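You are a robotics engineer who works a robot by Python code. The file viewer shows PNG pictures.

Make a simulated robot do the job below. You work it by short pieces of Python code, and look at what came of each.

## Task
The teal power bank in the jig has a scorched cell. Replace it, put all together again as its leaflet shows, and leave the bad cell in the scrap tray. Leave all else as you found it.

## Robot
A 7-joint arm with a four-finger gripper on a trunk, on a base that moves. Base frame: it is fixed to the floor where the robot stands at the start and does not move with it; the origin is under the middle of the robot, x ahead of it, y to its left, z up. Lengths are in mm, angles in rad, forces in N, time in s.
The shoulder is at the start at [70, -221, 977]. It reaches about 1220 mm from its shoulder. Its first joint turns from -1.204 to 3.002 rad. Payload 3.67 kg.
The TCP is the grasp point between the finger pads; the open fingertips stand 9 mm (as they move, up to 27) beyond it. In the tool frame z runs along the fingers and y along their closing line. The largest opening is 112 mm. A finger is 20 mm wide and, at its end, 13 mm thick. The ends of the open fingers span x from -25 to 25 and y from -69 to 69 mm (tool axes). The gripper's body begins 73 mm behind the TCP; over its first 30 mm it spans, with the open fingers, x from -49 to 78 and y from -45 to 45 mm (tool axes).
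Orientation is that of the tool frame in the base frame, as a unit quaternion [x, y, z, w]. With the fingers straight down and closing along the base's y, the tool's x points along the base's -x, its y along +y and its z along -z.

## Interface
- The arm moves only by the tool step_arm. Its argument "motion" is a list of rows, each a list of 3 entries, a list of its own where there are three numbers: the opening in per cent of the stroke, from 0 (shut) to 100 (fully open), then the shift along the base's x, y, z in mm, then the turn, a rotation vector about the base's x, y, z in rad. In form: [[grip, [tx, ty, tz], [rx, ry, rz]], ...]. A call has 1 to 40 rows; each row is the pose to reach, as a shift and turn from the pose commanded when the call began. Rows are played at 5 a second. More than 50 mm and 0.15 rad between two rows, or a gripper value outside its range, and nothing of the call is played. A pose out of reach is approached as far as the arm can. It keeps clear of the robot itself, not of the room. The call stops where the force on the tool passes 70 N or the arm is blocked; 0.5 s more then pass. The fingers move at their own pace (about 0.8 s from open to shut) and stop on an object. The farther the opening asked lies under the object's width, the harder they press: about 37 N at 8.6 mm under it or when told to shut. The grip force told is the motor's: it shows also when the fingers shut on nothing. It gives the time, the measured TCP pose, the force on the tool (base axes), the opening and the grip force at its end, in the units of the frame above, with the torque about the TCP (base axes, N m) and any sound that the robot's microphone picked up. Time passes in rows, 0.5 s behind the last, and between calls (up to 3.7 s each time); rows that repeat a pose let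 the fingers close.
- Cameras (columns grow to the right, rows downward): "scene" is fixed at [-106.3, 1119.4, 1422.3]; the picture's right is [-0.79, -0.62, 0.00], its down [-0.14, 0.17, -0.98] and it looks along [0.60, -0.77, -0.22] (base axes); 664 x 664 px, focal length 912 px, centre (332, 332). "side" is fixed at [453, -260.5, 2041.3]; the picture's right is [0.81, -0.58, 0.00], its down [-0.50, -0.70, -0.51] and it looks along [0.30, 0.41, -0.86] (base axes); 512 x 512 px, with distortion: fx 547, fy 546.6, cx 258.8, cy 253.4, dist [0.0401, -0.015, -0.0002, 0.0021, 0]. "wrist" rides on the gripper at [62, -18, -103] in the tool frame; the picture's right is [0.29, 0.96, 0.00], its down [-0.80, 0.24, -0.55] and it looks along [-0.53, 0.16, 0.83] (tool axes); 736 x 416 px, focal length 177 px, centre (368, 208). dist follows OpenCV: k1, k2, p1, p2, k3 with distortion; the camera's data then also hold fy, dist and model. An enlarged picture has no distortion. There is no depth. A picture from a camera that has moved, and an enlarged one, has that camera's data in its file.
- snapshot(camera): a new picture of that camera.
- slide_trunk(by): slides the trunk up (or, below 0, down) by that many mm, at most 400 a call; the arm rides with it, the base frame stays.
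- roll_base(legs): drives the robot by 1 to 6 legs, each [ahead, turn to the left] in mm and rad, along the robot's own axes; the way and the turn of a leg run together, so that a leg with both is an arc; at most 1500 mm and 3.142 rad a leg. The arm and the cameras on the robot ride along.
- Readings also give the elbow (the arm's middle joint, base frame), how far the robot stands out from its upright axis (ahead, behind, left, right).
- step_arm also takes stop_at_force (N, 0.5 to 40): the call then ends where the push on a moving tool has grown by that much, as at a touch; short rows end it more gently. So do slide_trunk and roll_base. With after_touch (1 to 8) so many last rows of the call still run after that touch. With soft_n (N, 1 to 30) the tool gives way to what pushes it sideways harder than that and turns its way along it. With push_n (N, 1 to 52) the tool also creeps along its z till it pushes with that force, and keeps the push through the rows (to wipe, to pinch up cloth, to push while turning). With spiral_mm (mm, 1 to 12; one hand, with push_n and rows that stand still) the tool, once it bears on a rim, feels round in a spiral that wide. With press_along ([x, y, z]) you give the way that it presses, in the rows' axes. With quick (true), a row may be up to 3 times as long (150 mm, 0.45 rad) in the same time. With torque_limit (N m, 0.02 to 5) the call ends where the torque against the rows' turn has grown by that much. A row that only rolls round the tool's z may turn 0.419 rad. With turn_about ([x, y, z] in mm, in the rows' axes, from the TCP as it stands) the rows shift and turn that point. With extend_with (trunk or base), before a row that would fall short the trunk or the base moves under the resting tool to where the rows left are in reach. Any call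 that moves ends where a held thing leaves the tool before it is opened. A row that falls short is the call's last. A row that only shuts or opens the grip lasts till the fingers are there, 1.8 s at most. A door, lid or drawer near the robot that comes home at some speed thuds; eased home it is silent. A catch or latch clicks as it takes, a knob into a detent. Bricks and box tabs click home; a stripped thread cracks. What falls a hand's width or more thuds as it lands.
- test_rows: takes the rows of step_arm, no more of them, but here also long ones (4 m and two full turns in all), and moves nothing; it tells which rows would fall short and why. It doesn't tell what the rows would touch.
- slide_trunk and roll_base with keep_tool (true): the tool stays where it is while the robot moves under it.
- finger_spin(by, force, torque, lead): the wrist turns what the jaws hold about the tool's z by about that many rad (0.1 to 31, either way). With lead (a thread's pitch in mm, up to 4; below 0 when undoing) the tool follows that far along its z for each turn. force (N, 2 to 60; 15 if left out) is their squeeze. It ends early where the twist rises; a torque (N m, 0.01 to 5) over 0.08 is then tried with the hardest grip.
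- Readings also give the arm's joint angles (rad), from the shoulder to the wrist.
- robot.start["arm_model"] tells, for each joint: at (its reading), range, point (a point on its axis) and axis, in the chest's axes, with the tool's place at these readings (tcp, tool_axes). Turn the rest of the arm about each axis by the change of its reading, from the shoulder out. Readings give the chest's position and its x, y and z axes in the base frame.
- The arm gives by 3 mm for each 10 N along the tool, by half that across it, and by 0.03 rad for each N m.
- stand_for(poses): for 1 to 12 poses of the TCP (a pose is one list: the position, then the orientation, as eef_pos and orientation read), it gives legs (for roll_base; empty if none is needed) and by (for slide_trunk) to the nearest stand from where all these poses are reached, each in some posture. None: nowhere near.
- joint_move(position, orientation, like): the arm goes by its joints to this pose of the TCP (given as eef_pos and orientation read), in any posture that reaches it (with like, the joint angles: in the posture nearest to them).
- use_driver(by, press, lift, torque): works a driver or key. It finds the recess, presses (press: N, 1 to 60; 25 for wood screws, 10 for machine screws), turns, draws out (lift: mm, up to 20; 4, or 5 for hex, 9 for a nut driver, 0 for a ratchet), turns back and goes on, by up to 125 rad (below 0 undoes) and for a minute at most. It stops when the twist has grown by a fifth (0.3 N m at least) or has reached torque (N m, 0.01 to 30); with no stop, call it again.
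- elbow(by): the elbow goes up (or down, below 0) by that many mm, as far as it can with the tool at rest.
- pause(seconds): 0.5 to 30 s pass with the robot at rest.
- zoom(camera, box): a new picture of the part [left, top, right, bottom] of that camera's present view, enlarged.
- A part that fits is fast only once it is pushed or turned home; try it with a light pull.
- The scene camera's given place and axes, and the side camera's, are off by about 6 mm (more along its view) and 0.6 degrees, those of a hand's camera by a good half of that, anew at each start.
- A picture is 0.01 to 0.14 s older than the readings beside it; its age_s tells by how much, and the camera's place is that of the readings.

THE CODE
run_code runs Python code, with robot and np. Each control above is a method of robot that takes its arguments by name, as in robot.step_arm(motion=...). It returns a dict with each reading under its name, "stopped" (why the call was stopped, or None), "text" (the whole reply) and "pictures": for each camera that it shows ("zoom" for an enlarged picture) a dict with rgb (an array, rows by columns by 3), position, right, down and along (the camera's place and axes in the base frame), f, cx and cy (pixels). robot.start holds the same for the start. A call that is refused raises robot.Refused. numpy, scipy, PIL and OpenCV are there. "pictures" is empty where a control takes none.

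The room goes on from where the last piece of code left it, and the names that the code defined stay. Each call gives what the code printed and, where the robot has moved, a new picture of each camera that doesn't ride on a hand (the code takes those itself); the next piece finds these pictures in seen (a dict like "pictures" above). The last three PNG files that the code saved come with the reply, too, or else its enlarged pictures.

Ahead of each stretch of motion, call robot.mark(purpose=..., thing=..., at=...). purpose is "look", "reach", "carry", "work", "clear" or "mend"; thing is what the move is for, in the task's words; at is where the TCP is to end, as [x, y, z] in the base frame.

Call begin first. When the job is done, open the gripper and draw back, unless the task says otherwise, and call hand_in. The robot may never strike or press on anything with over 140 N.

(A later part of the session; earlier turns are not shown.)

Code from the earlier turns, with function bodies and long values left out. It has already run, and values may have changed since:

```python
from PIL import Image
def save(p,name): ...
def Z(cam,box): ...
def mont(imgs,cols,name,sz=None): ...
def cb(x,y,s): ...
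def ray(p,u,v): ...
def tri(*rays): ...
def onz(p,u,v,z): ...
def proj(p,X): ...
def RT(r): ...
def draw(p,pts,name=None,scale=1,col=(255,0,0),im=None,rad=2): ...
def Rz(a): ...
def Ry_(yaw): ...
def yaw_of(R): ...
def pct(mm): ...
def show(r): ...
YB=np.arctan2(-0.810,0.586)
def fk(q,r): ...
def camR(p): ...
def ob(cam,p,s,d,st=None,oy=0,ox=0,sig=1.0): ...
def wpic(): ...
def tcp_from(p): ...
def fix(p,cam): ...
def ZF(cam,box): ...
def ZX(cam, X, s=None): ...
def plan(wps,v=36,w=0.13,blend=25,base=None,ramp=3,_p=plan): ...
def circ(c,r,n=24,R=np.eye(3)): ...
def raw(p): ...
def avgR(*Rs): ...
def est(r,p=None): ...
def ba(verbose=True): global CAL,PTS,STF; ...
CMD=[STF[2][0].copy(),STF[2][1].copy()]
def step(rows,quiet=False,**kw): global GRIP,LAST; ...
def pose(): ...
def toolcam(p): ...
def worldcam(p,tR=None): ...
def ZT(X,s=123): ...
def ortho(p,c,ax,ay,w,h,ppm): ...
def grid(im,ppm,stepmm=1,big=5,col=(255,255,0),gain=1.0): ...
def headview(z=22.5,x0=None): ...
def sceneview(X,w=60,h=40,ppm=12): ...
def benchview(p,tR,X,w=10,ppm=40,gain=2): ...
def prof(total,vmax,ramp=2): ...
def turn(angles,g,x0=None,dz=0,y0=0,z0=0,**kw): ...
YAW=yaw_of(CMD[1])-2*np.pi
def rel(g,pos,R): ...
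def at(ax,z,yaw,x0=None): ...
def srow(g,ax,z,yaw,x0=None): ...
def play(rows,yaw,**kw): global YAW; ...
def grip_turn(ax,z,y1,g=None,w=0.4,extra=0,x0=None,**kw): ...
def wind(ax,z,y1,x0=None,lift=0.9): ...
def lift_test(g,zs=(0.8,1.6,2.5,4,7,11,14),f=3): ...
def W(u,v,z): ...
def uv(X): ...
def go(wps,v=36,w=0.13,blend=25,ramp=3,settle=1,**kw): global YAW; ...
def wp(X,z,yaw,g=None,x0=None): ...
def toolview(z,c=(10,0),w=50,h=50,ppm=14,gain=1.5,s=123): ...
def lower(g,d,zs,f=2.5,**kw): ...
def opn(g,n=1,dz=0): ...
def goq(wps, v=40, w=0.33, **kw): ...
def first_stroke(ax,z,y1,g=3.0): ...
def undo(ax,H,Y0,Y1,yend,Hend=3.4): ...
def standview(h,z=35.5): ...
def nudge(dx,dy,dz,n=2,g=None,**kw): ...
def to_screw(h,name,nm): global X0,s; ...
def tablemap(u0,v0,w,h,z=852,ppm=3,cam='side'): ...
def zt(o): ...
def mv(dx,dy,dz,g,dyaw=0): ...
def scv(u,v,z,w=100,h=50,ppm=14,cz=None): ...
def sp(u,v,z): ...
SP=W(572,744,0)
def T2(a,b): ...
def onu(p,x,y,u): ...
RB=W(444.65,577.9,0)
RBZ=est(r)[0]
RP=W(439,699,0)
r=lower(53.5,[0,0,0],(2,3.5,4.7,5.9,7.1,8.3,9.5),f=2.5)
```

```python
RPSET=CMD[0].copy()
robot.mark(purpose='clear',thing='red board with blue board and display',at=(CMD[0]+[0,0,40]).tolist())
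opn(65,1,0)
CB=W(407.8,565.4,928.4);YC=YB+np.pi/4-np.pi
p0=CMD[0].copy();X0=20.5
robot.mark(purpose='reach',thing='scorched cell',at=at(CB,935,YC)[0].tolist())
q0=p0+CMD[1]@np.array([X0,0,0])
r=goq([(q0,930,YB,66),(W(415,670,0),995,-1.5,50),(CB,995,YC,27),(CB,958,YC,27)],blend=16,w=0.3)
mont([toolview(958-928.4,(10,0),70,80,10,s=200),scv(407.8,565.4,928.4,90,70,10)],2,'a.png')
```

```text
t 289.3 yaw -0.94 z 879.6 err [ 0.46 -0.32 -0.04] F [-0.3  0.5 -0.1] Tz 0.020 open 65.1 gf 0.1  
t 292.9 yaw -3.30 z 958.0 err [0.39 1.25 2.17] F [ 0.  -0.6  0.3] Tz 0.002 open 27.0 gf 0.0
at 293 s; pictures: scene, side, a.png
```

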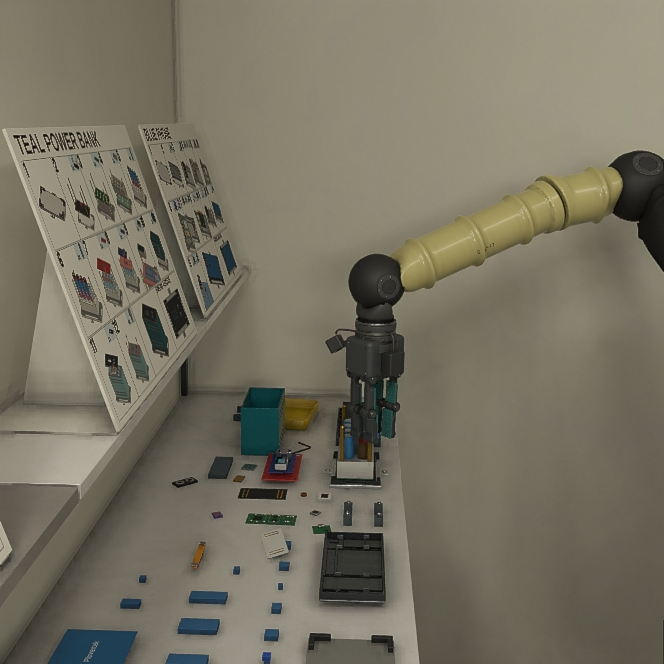

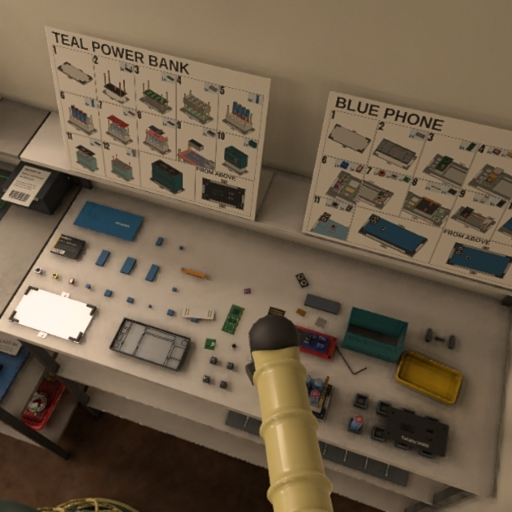

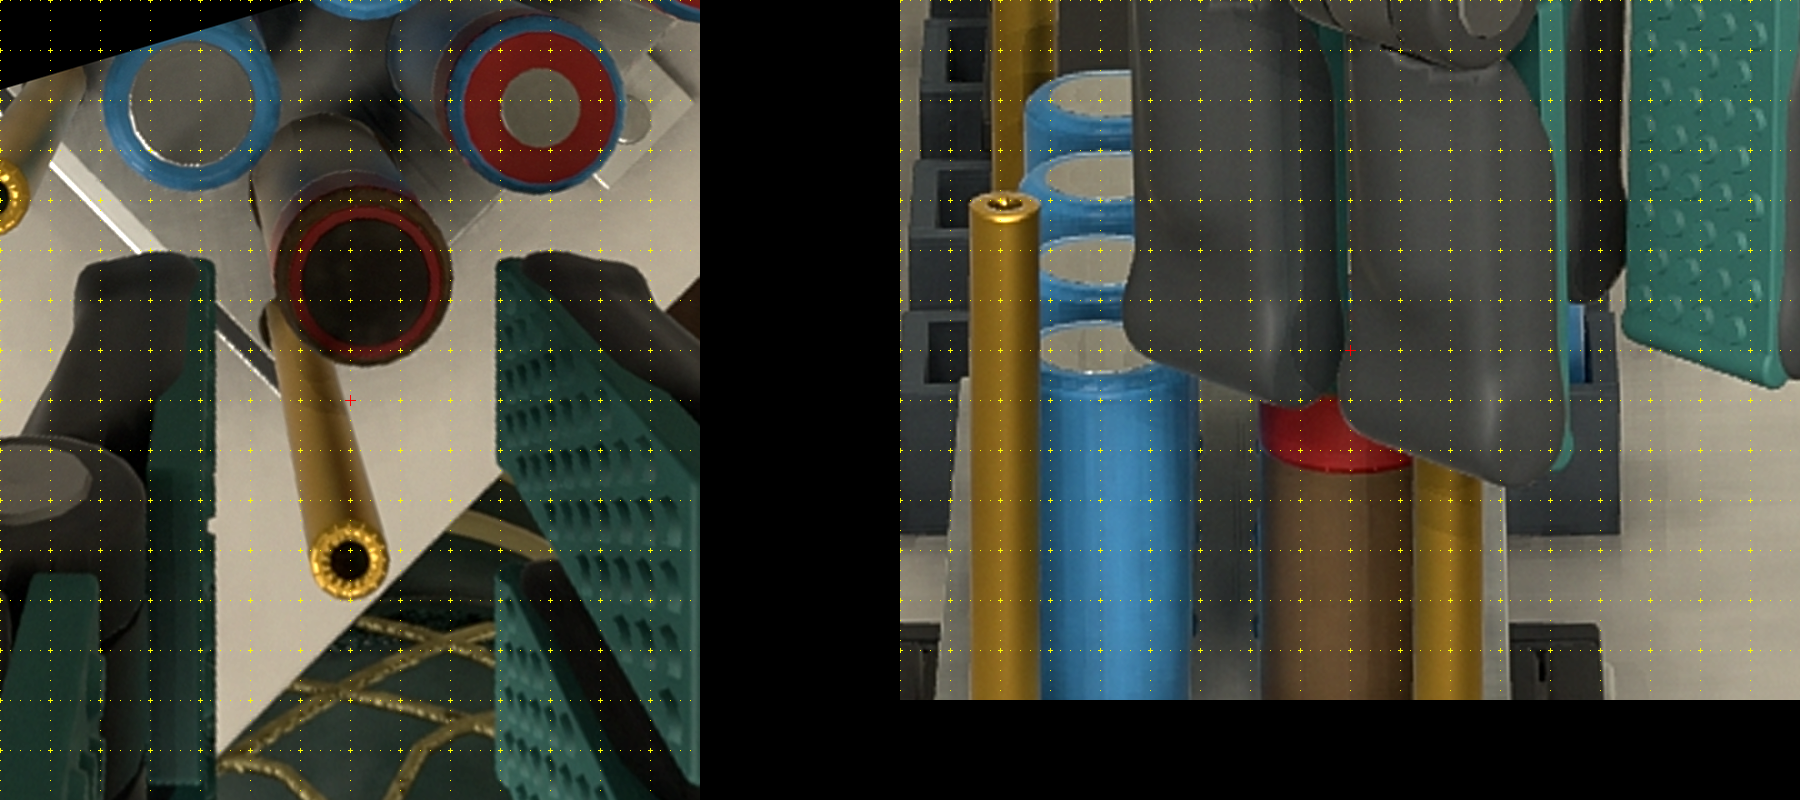

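```python
r=play([mv(0.4,1.3,-3,27)]+[mv(0.4,1.3,-z,27) for z in(8,13,18,22,24)],YAW,stop_at_force=5)
a=toolview(6.5,(15,0),60,60,10,s=200)
if not r['stopped']:
    r=play([mv(0,0,0,14.5)]*2,YAW)
    CZ=est(r)[0];print(CZ)
    b=toolview(6.5,(15,0),60,60,10,s=200)
    robot.mark(purpose='carry',thing='scorched cell',at=[float(x) for x in W(700,695,890)])
    r=play([mv(0,0,z,14.5) for z in(1,2.5,5,9,14,19,24,29,34)],YAW,stop_at_force=7)
    mont([a,b,scv(407.8,565.4,915,70,90,8)],3,'a.png')
```

```text
t 294.4 yaw -3.30 z 934.0 err [1.32 0.49 1.48] F [ 0.7 -1.2  0.6] Tz 0.042 open 27.0 gf 0.0  
t 295.2 yaw -3.30 z 934.0 err [0.45 0.72 1.51] F [ 0.3 -0.4  0.3] Tz 0.037 open 18.4 gf 12.2  
[677.52   3.62 935.51]
t 297.4 yaw -3.30 z 968.0 err [ 0.19 -0.84  0.52] F [ 0.5  0.1 -0.8] Tz 0.016 open 18.4 gf 13.1
at 297 s; pictures: scene, side, a.png
```

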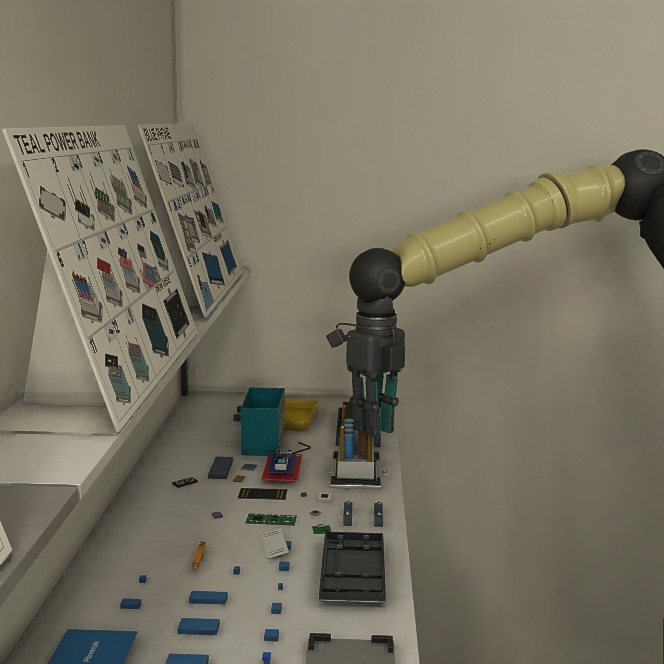

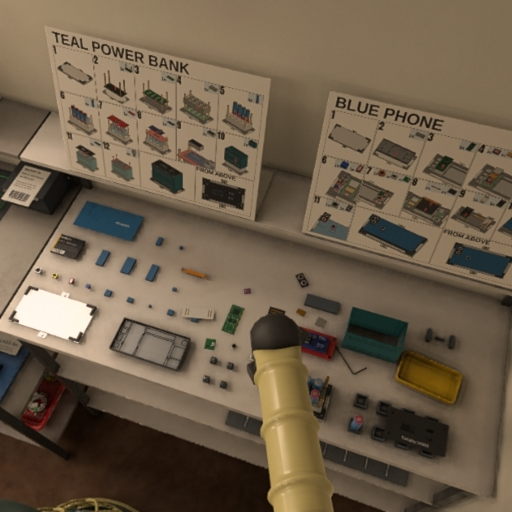

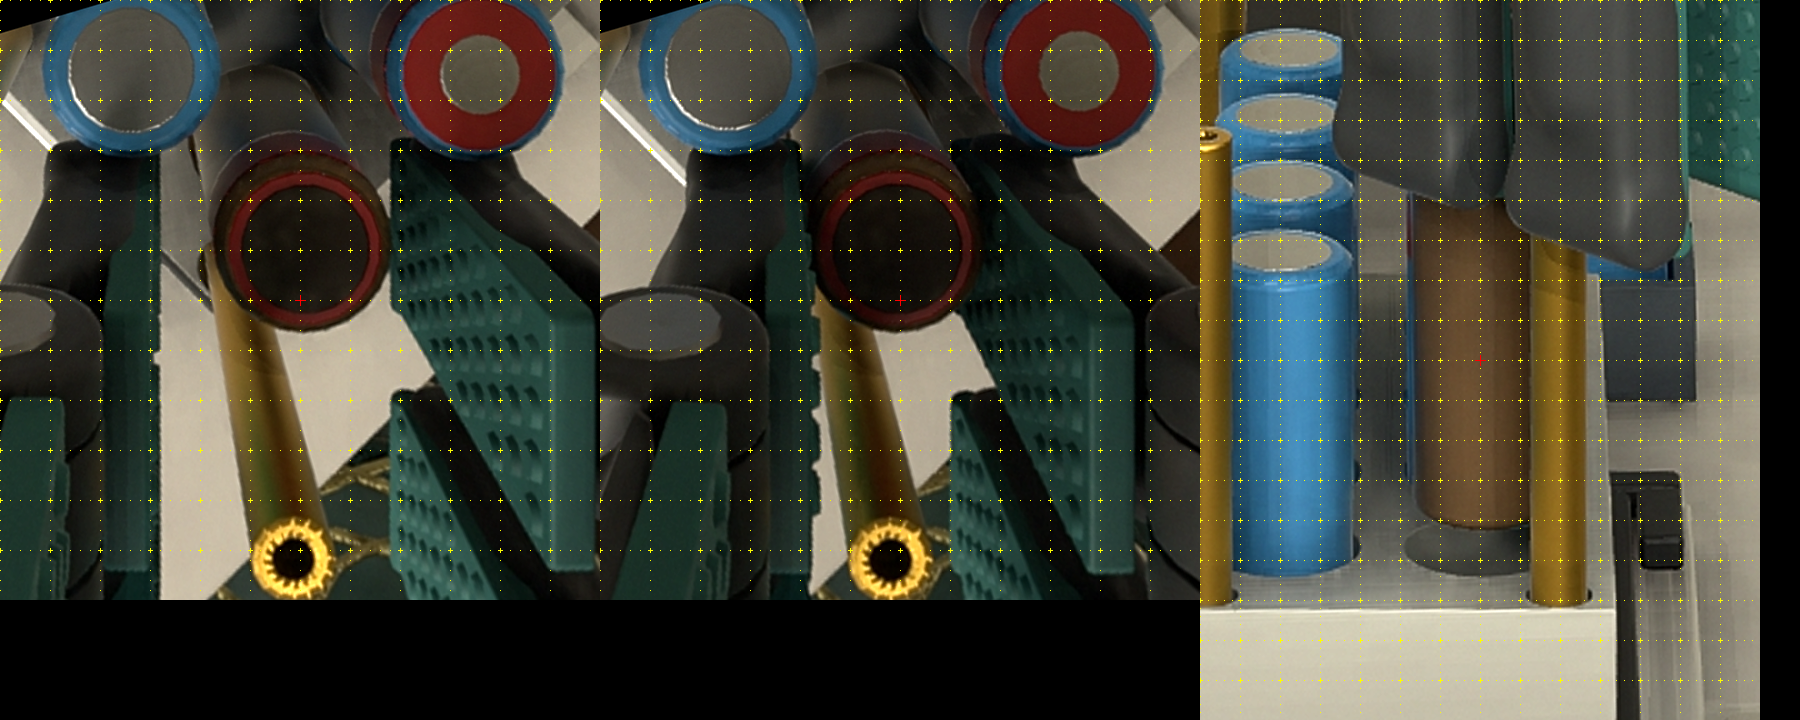

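```python
TR=W(708,699,0)
q0=CMD[0]+CMD[1]@np.array([X0,0,0])
r=go([wp(q0,1040,YC),wp(W(560,620,0),1040,YC),wp(TR,1010,YC),wp(TR,934,YC)],blend=18,settle=0)
r=lower(14.5,[0,0,0],(2.5,4.5,6,7.2,8.4,9.6,10.8,12),f=2.5)
mont([ZF('scene',cb(300,400,111)),ZF('side',cb(298,385,86))],2,'a.png',900)
Image.fromarray(tablemap(445,578,130,90,928.3,9)).save('b.png')
```

```text
t 301.3 yaw -3.30 z 934.0 err [-0.24 -0.4   0.41] F [-0.2  0.6 -0.3] Tz -0.021 open 18.4 gf 12.8  
t 303.3 yaw -3.30 z 926.4 err [0. 0. 0.] F [-0.1  0.7  1.3] Tz 0.006 open 18.4 gf 12.5 stopped in row 8: the force on the tool changed by as much as was asked; the commanded pose now lies on the row's line, as far along as the tool got ["stopped in row 8: the force on the tool changed by as much as was asked; the commanded pose now lies on the row's line, as far along as the tool got"]
at 303 s; pictures: scene, side, a.png, b.png
```

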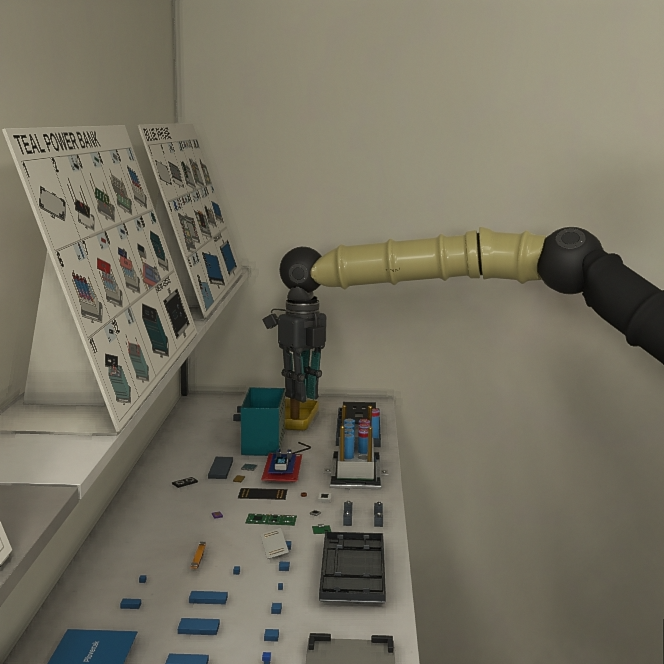

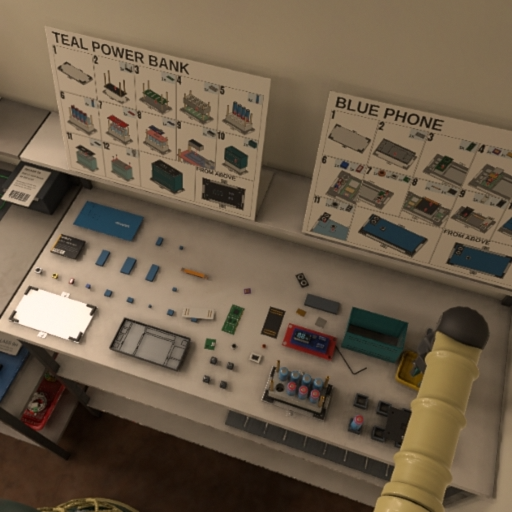

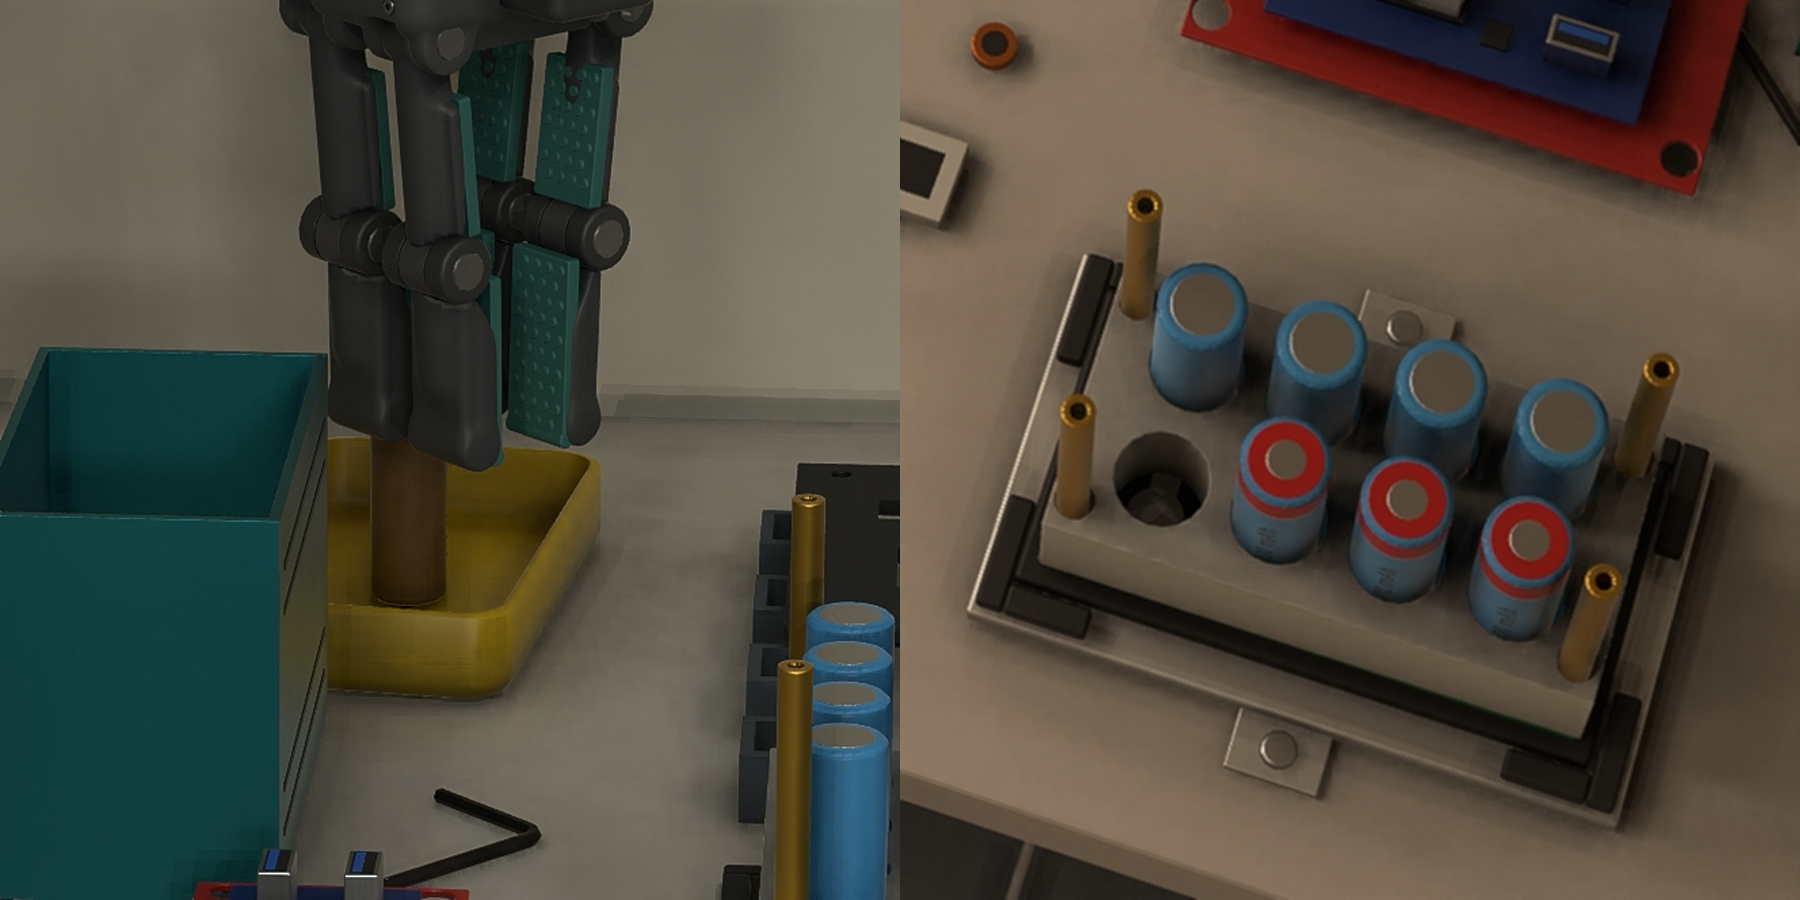

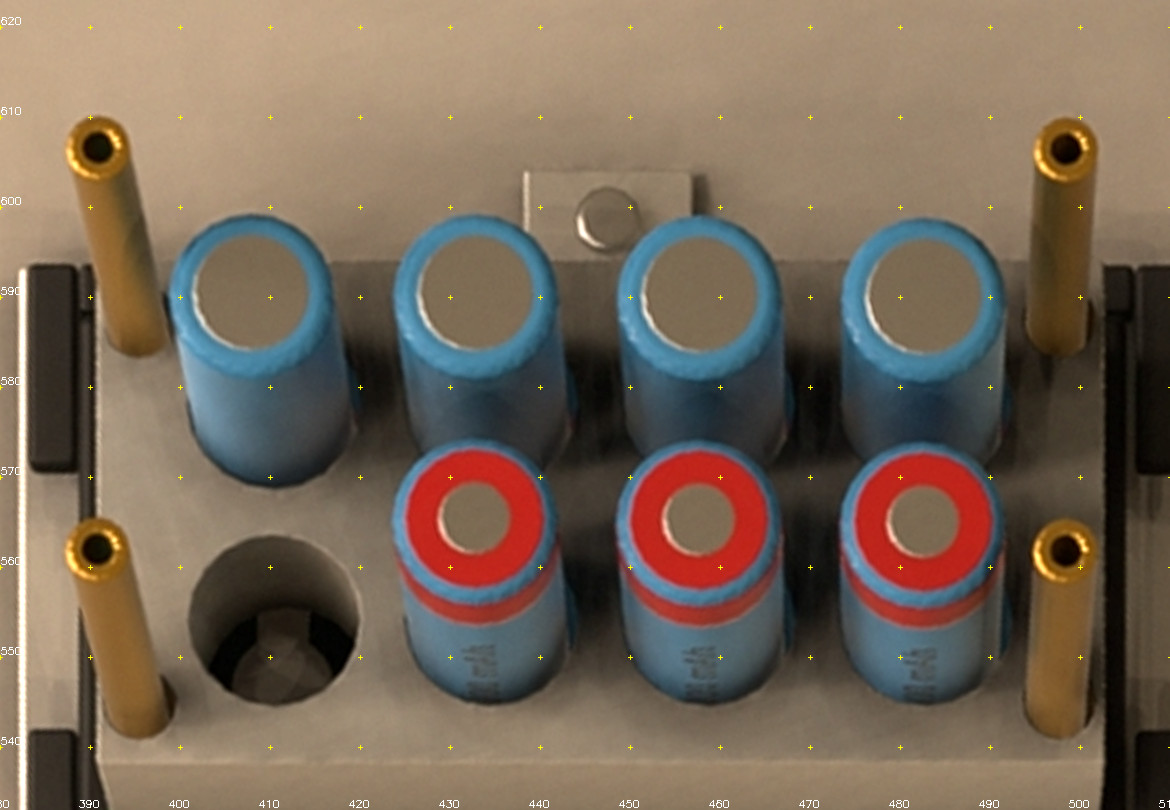

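```python
p=ZF('side',cb(298,385,86));k=512/900
HOLE=onz(p,(1162-900)*k,480*k,891.7);print(uv(HOLE))
robot.mark(purpose='clear',thing='scorched cell',at=(CMD[0]+[0,0,35]).tolist())
opn(30,1,0)
NC=W(580.3,547,916.3)
robot.mark(purpose='reach',thing='new cell',at=at(NC,923,YC)[0].tolist())
r=go([wp(TR,962,YC,30),wp(W(650,620,0),975,YC,30),wp(NC,968,YC,28),wp(NC,946,YC,28)],blend=16,settle=1)
mont([toolview(946-916.3,(10,0),70,80,10,s=200),ZF('side',cb(428,372,86))],2,'a.png',800)
```

```text
[408.48 564.94 891.7 ]
t 303.8 yaw -3.30 z 926.4 err [ 0.11 -0.23 -1.02] F [ 1.  -0.5 -1.2] Tz 0.067 open 29.9 gf 0.1  
t 306.2 yaw -3.30 z 946.0 err [-0.62  2.16 -1.04] F [-0.4  0.1 -0.7] Tz -0.011 open 27.7 gf 0.1
at 306 s; pictures: scene, side, a.png
```

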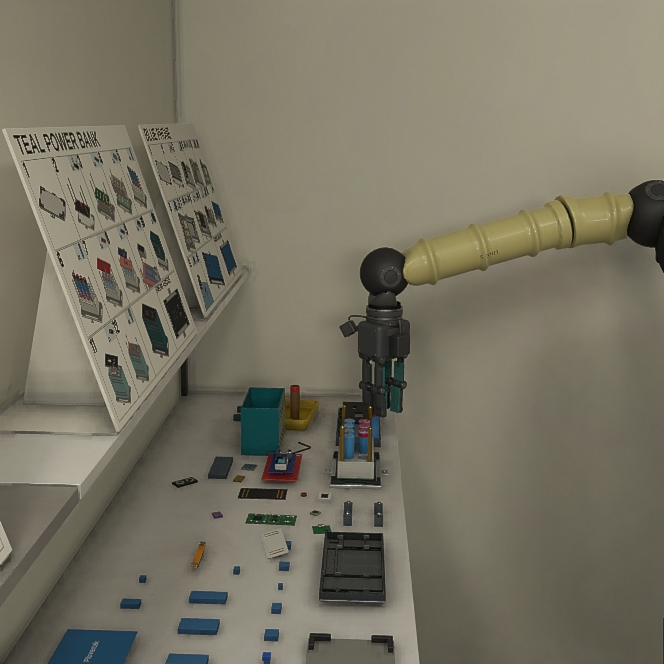

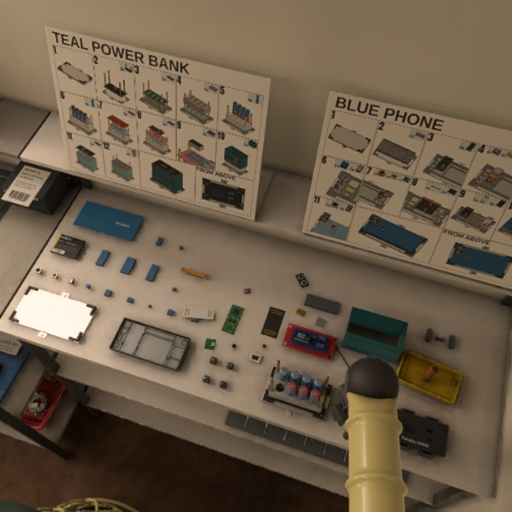

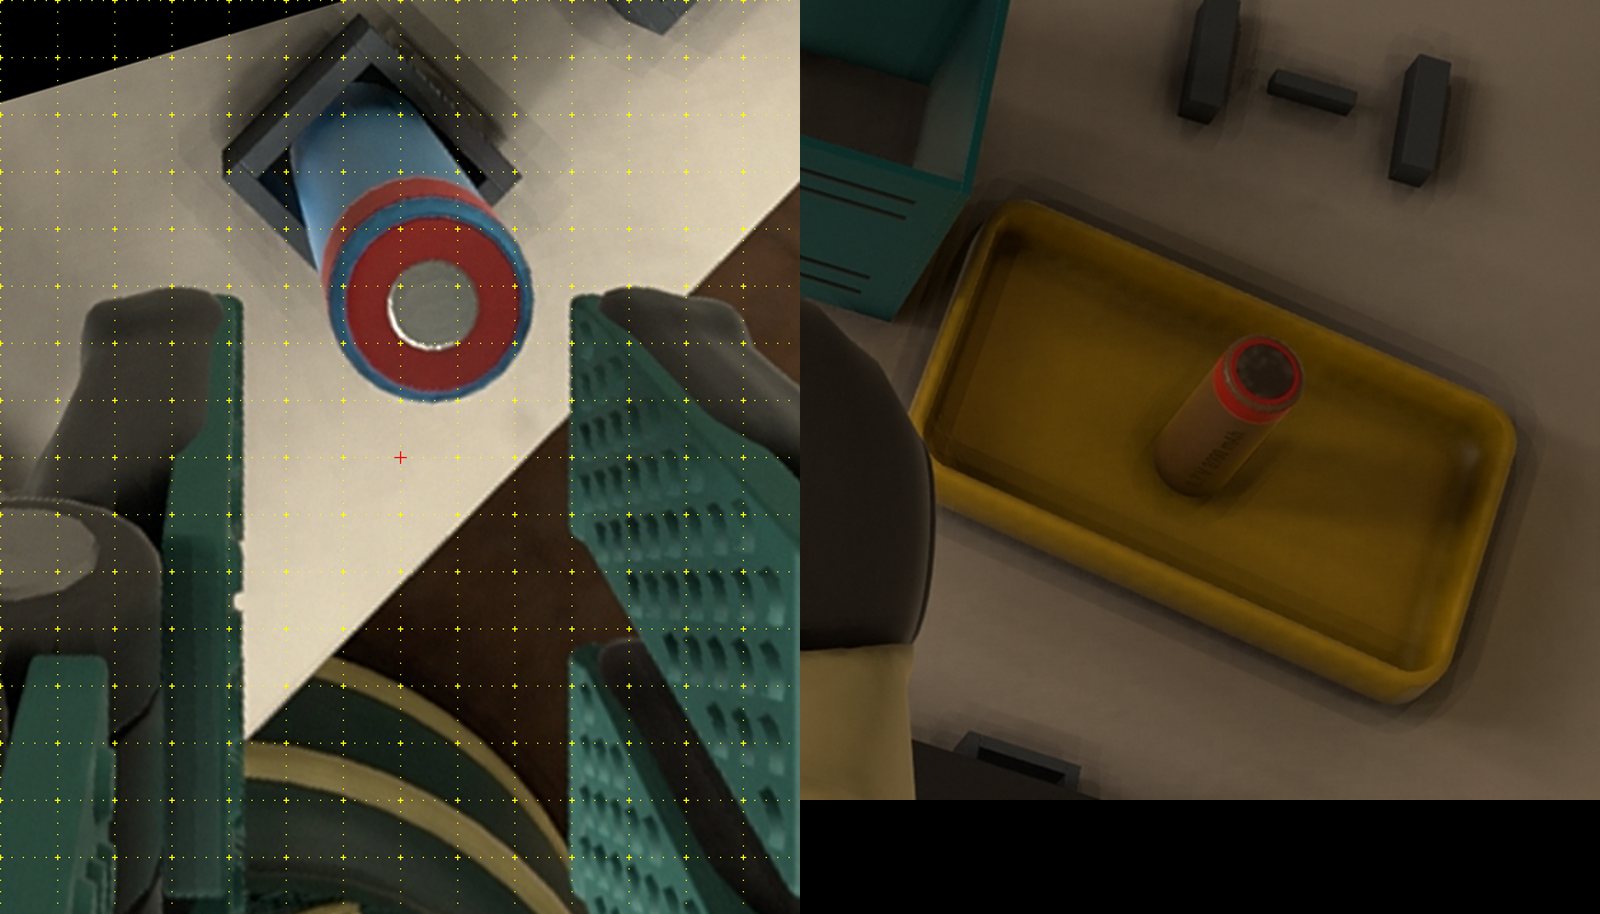

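```python
r=play([mv(2.9,2.2,-3,27)]+[mv(2.9,2.2,-z,27 if z<20 else 24) for z in(9,15,20,22.5)],YAW)
Image.fromarray(toolview(6.8,(15,0),50,50,16,s=200)).save('a.png')
```

```text
t 307.4 yaw -3.30 z 923.5 err [-1.29  0.2  -0.03] F [ 0.9  0.2 -0.7] Tz -0.037 open 23.4 gf 0.0
at 307 s; pictures: scene, side, a.png
```

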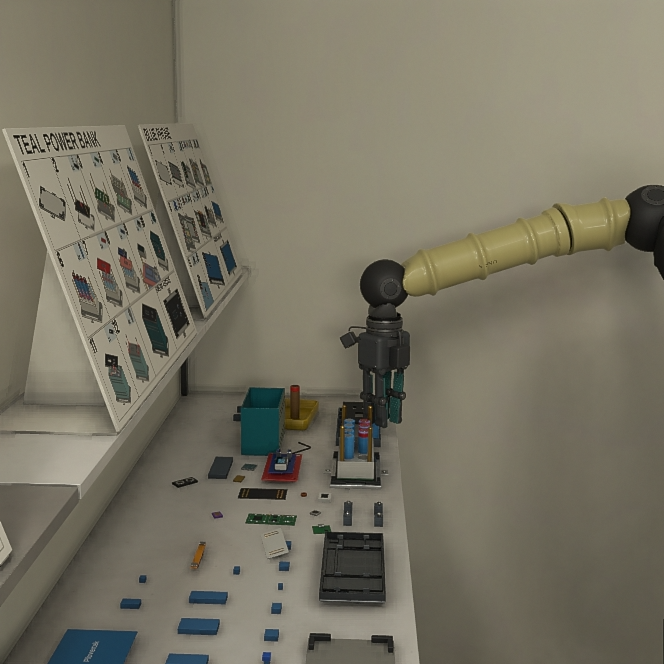

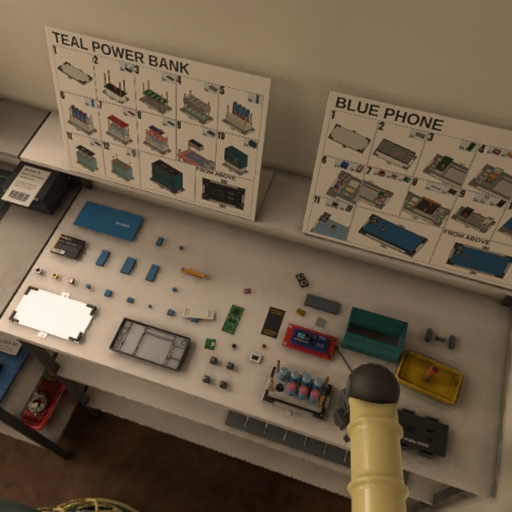

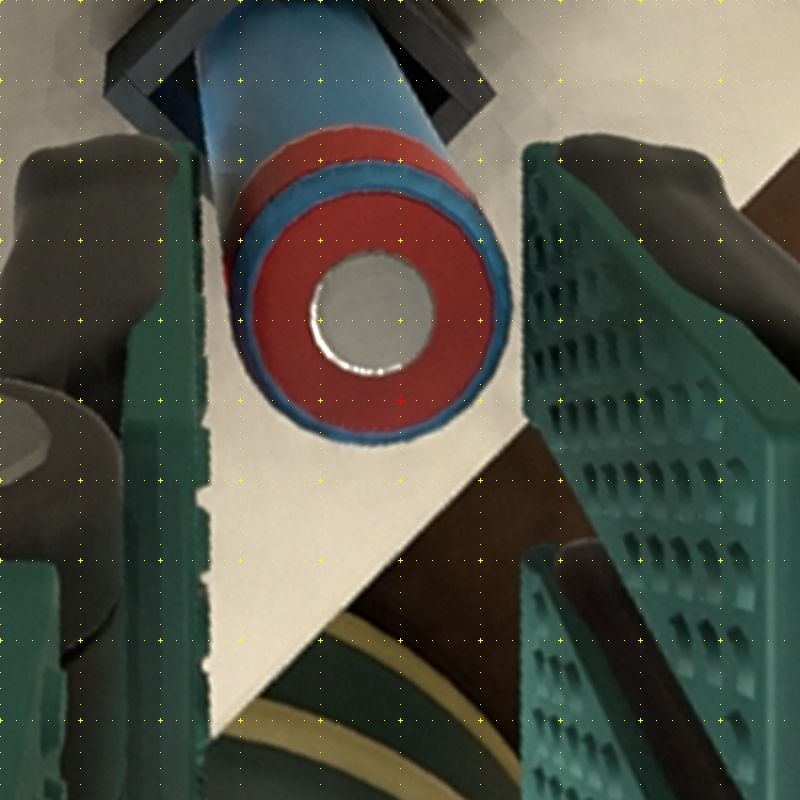

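```python
r=play([mv(0,-1.3,0,19.5),mv(0,-1.3,0,14),mv(0,-1.3,0,14)],YAW)
NZ=est(r)[0];print(NZ)
HC=W(408.1,565.2,0)
robot.mark(purpose='carry',thing='new cell',at=at(HC,935.5,YC)[0].tolist())
q0=CMD[0]+CMD[1]@np.array([X0,0,0])
r=go([wp(q0,985,YC),wp(W(545,550,0),1040,YC),wp(HC,1042,YC),wp(HC,967.5,YC)],blend=14,v=32,settle=1)
p=ZT([22,0,70],160);a=grid(ortho(p,[20.5,0,75.5],[0,1,0],[-1,0,0],60,60,14),14,gain=1.5)
mont([a,scv(408.1,565.2,895,50,50,16)],2,'a.png')
Image.fromarray(toolview(7,(15,0),50,50,16,s=200)).save('b.png')
```

```text
t 308.1 yaw -3.30 z 923.5 err [0.05 0.01 0.65] F [0.6 0.8 0.1] Tz 0.002 open 18.2 gf 14.4  
[ 765.86 -147.63  924.15]
t 311.4 yaw -3.30 z 967.5 err [-1.69  1.8  -0.84] F [0.3 0.  0.2] Tz -0.001 open 18.2 gf 14.4
at 311 s; pictures: scene, side, a.png, b.png
```

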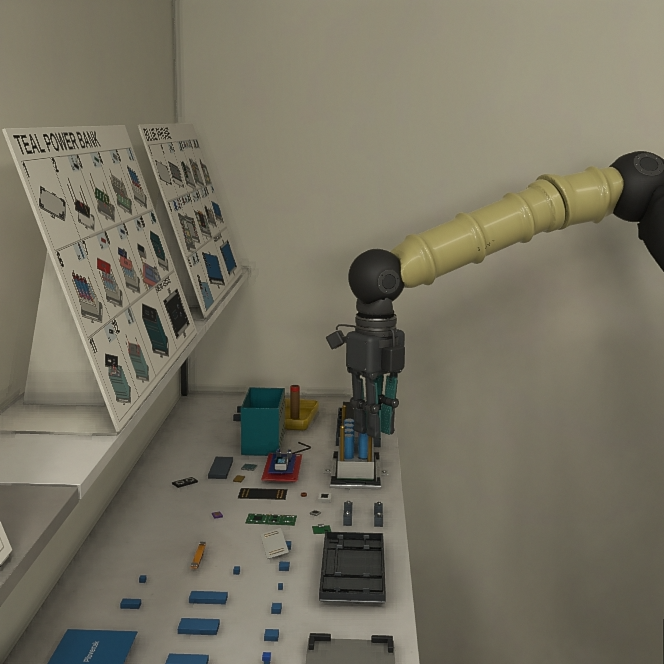

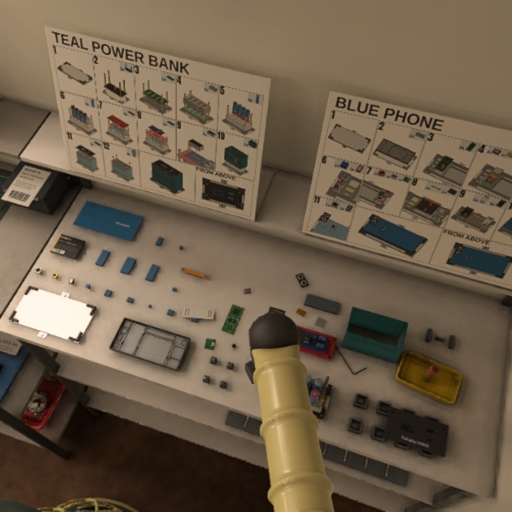

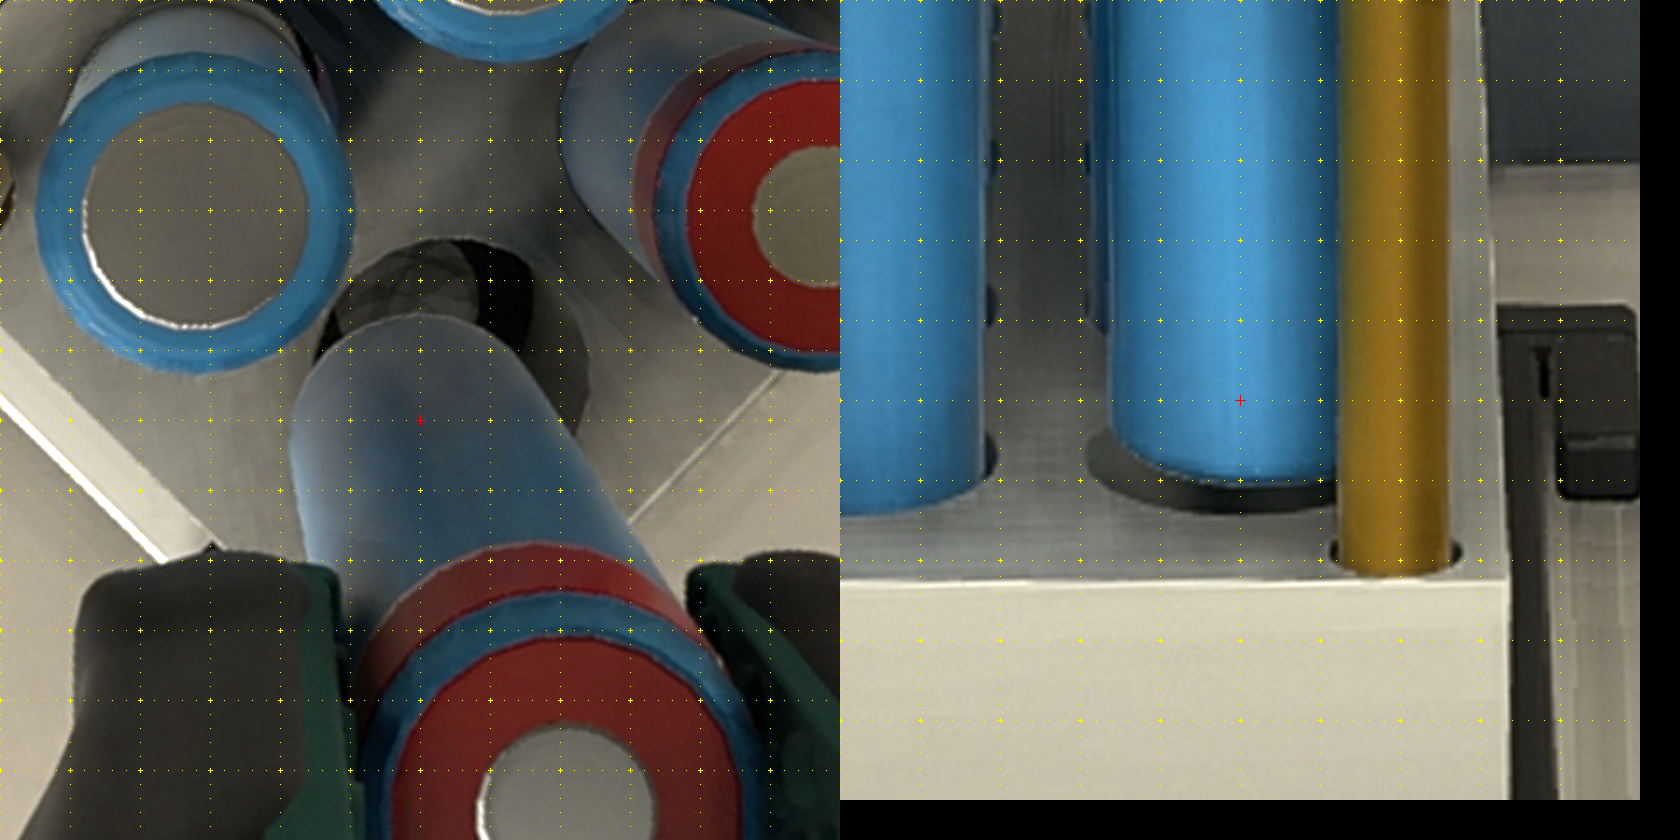

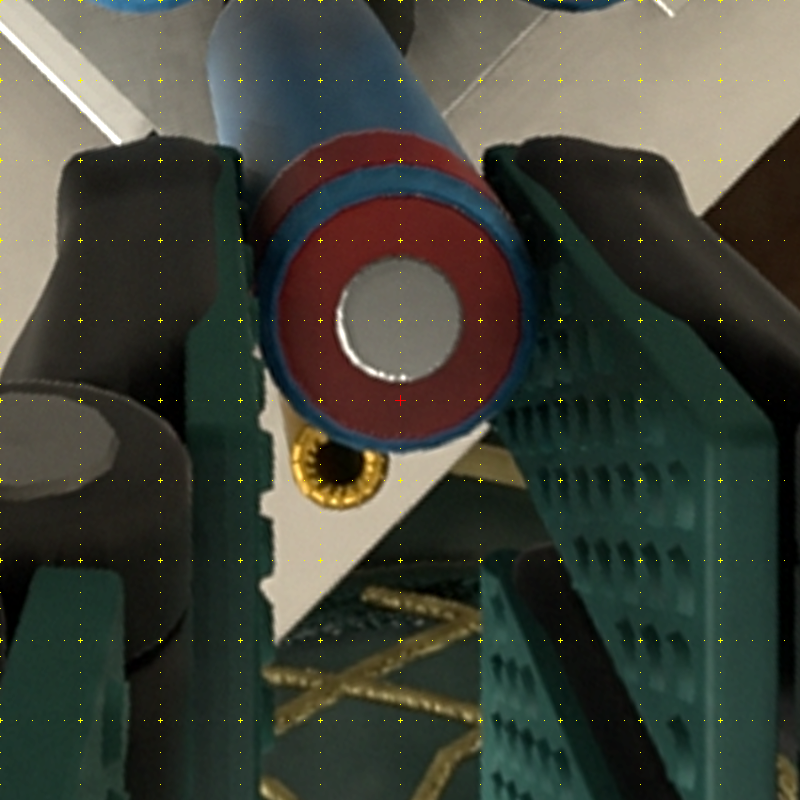

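```python
r=play([mv(2.2,1.5,-0.8,14),mv(3.3,2.2,-1.8,14),mv(3.3,2.2,-1.8,14)],YAW)
def cellview(z):
    p=ZT([22,0,70],160);a=grid(ortho(p,[20.5,0,z],[0,1,0],[-1,0,0],50,50,16),16,gain=1.5)
    mont([a,scv(408.1,565.2,895,50,50,16)],2,'a.png')
cellview(73.8)
```

```text
t 312.1 yaw -3.30 z 965.7 err [-0.64  1.65 -1.49] F [ 0.3 -0.8 -0.5] Tz -0.005 open 18.2 gf 14.3
at 312 s; pictures: scene, side, a.png
```

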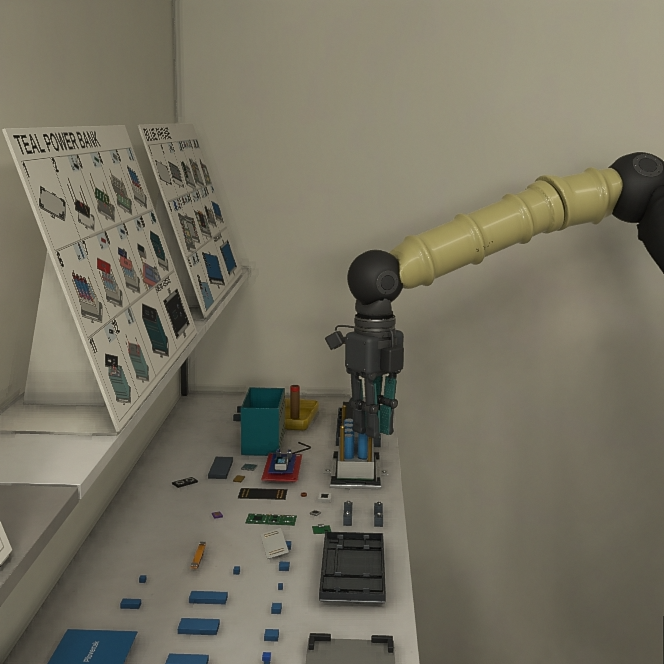

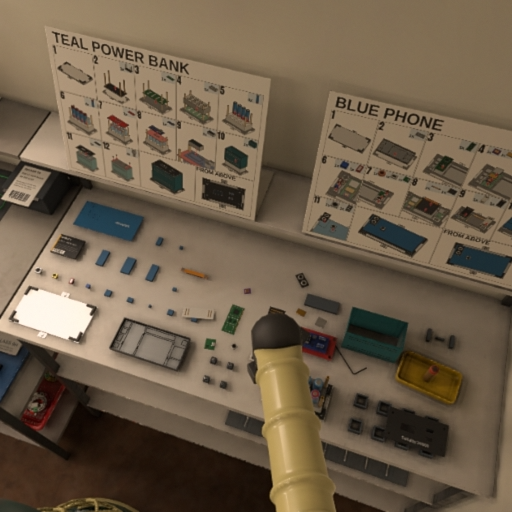

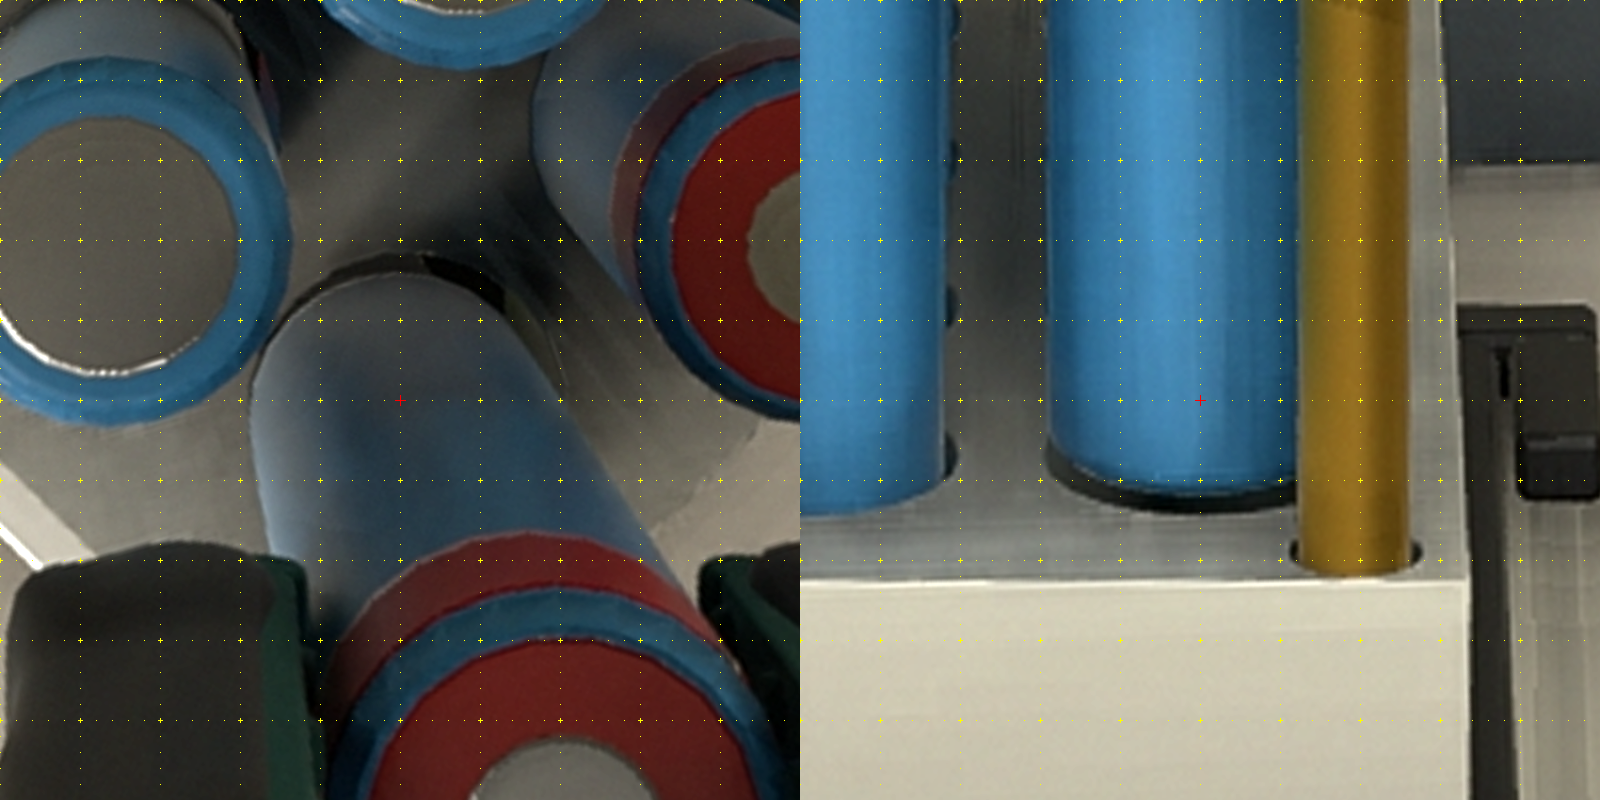

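```python
r=lower(14,CMD[1]@np.array([0,0.7,0]),(0.5,2,4,7,11,16,21,25,27.5,29,30.3,31.6,33),f=5)
p=ZT([25,0,7],200);a=grid(ortho(p,[25,0,7.3],[0,1,0],[-1,0,0],60,60,13),13,gain=1.5)
mont([a,scv(408.1,565.2,910,70,70,11)],2,'a.png')
```

```text
t 315.4 yaw -3.31 z 935.3 err [0. 0. 0.] F [-0.9 -0.4  1.5] Tz 0.011 open 18.2 gf 14.4 stopped in row 13: the force on the tool changed by as much as was asked; the commanded pose now lies on the row's line, as far along as the tool got ["stopped in row 13: the force on the tool changed by as much as was asked; the commanded pose now lies on the row's line, as far along as the tool got"]
at 315 s; pictures: scene, side, a.png
```

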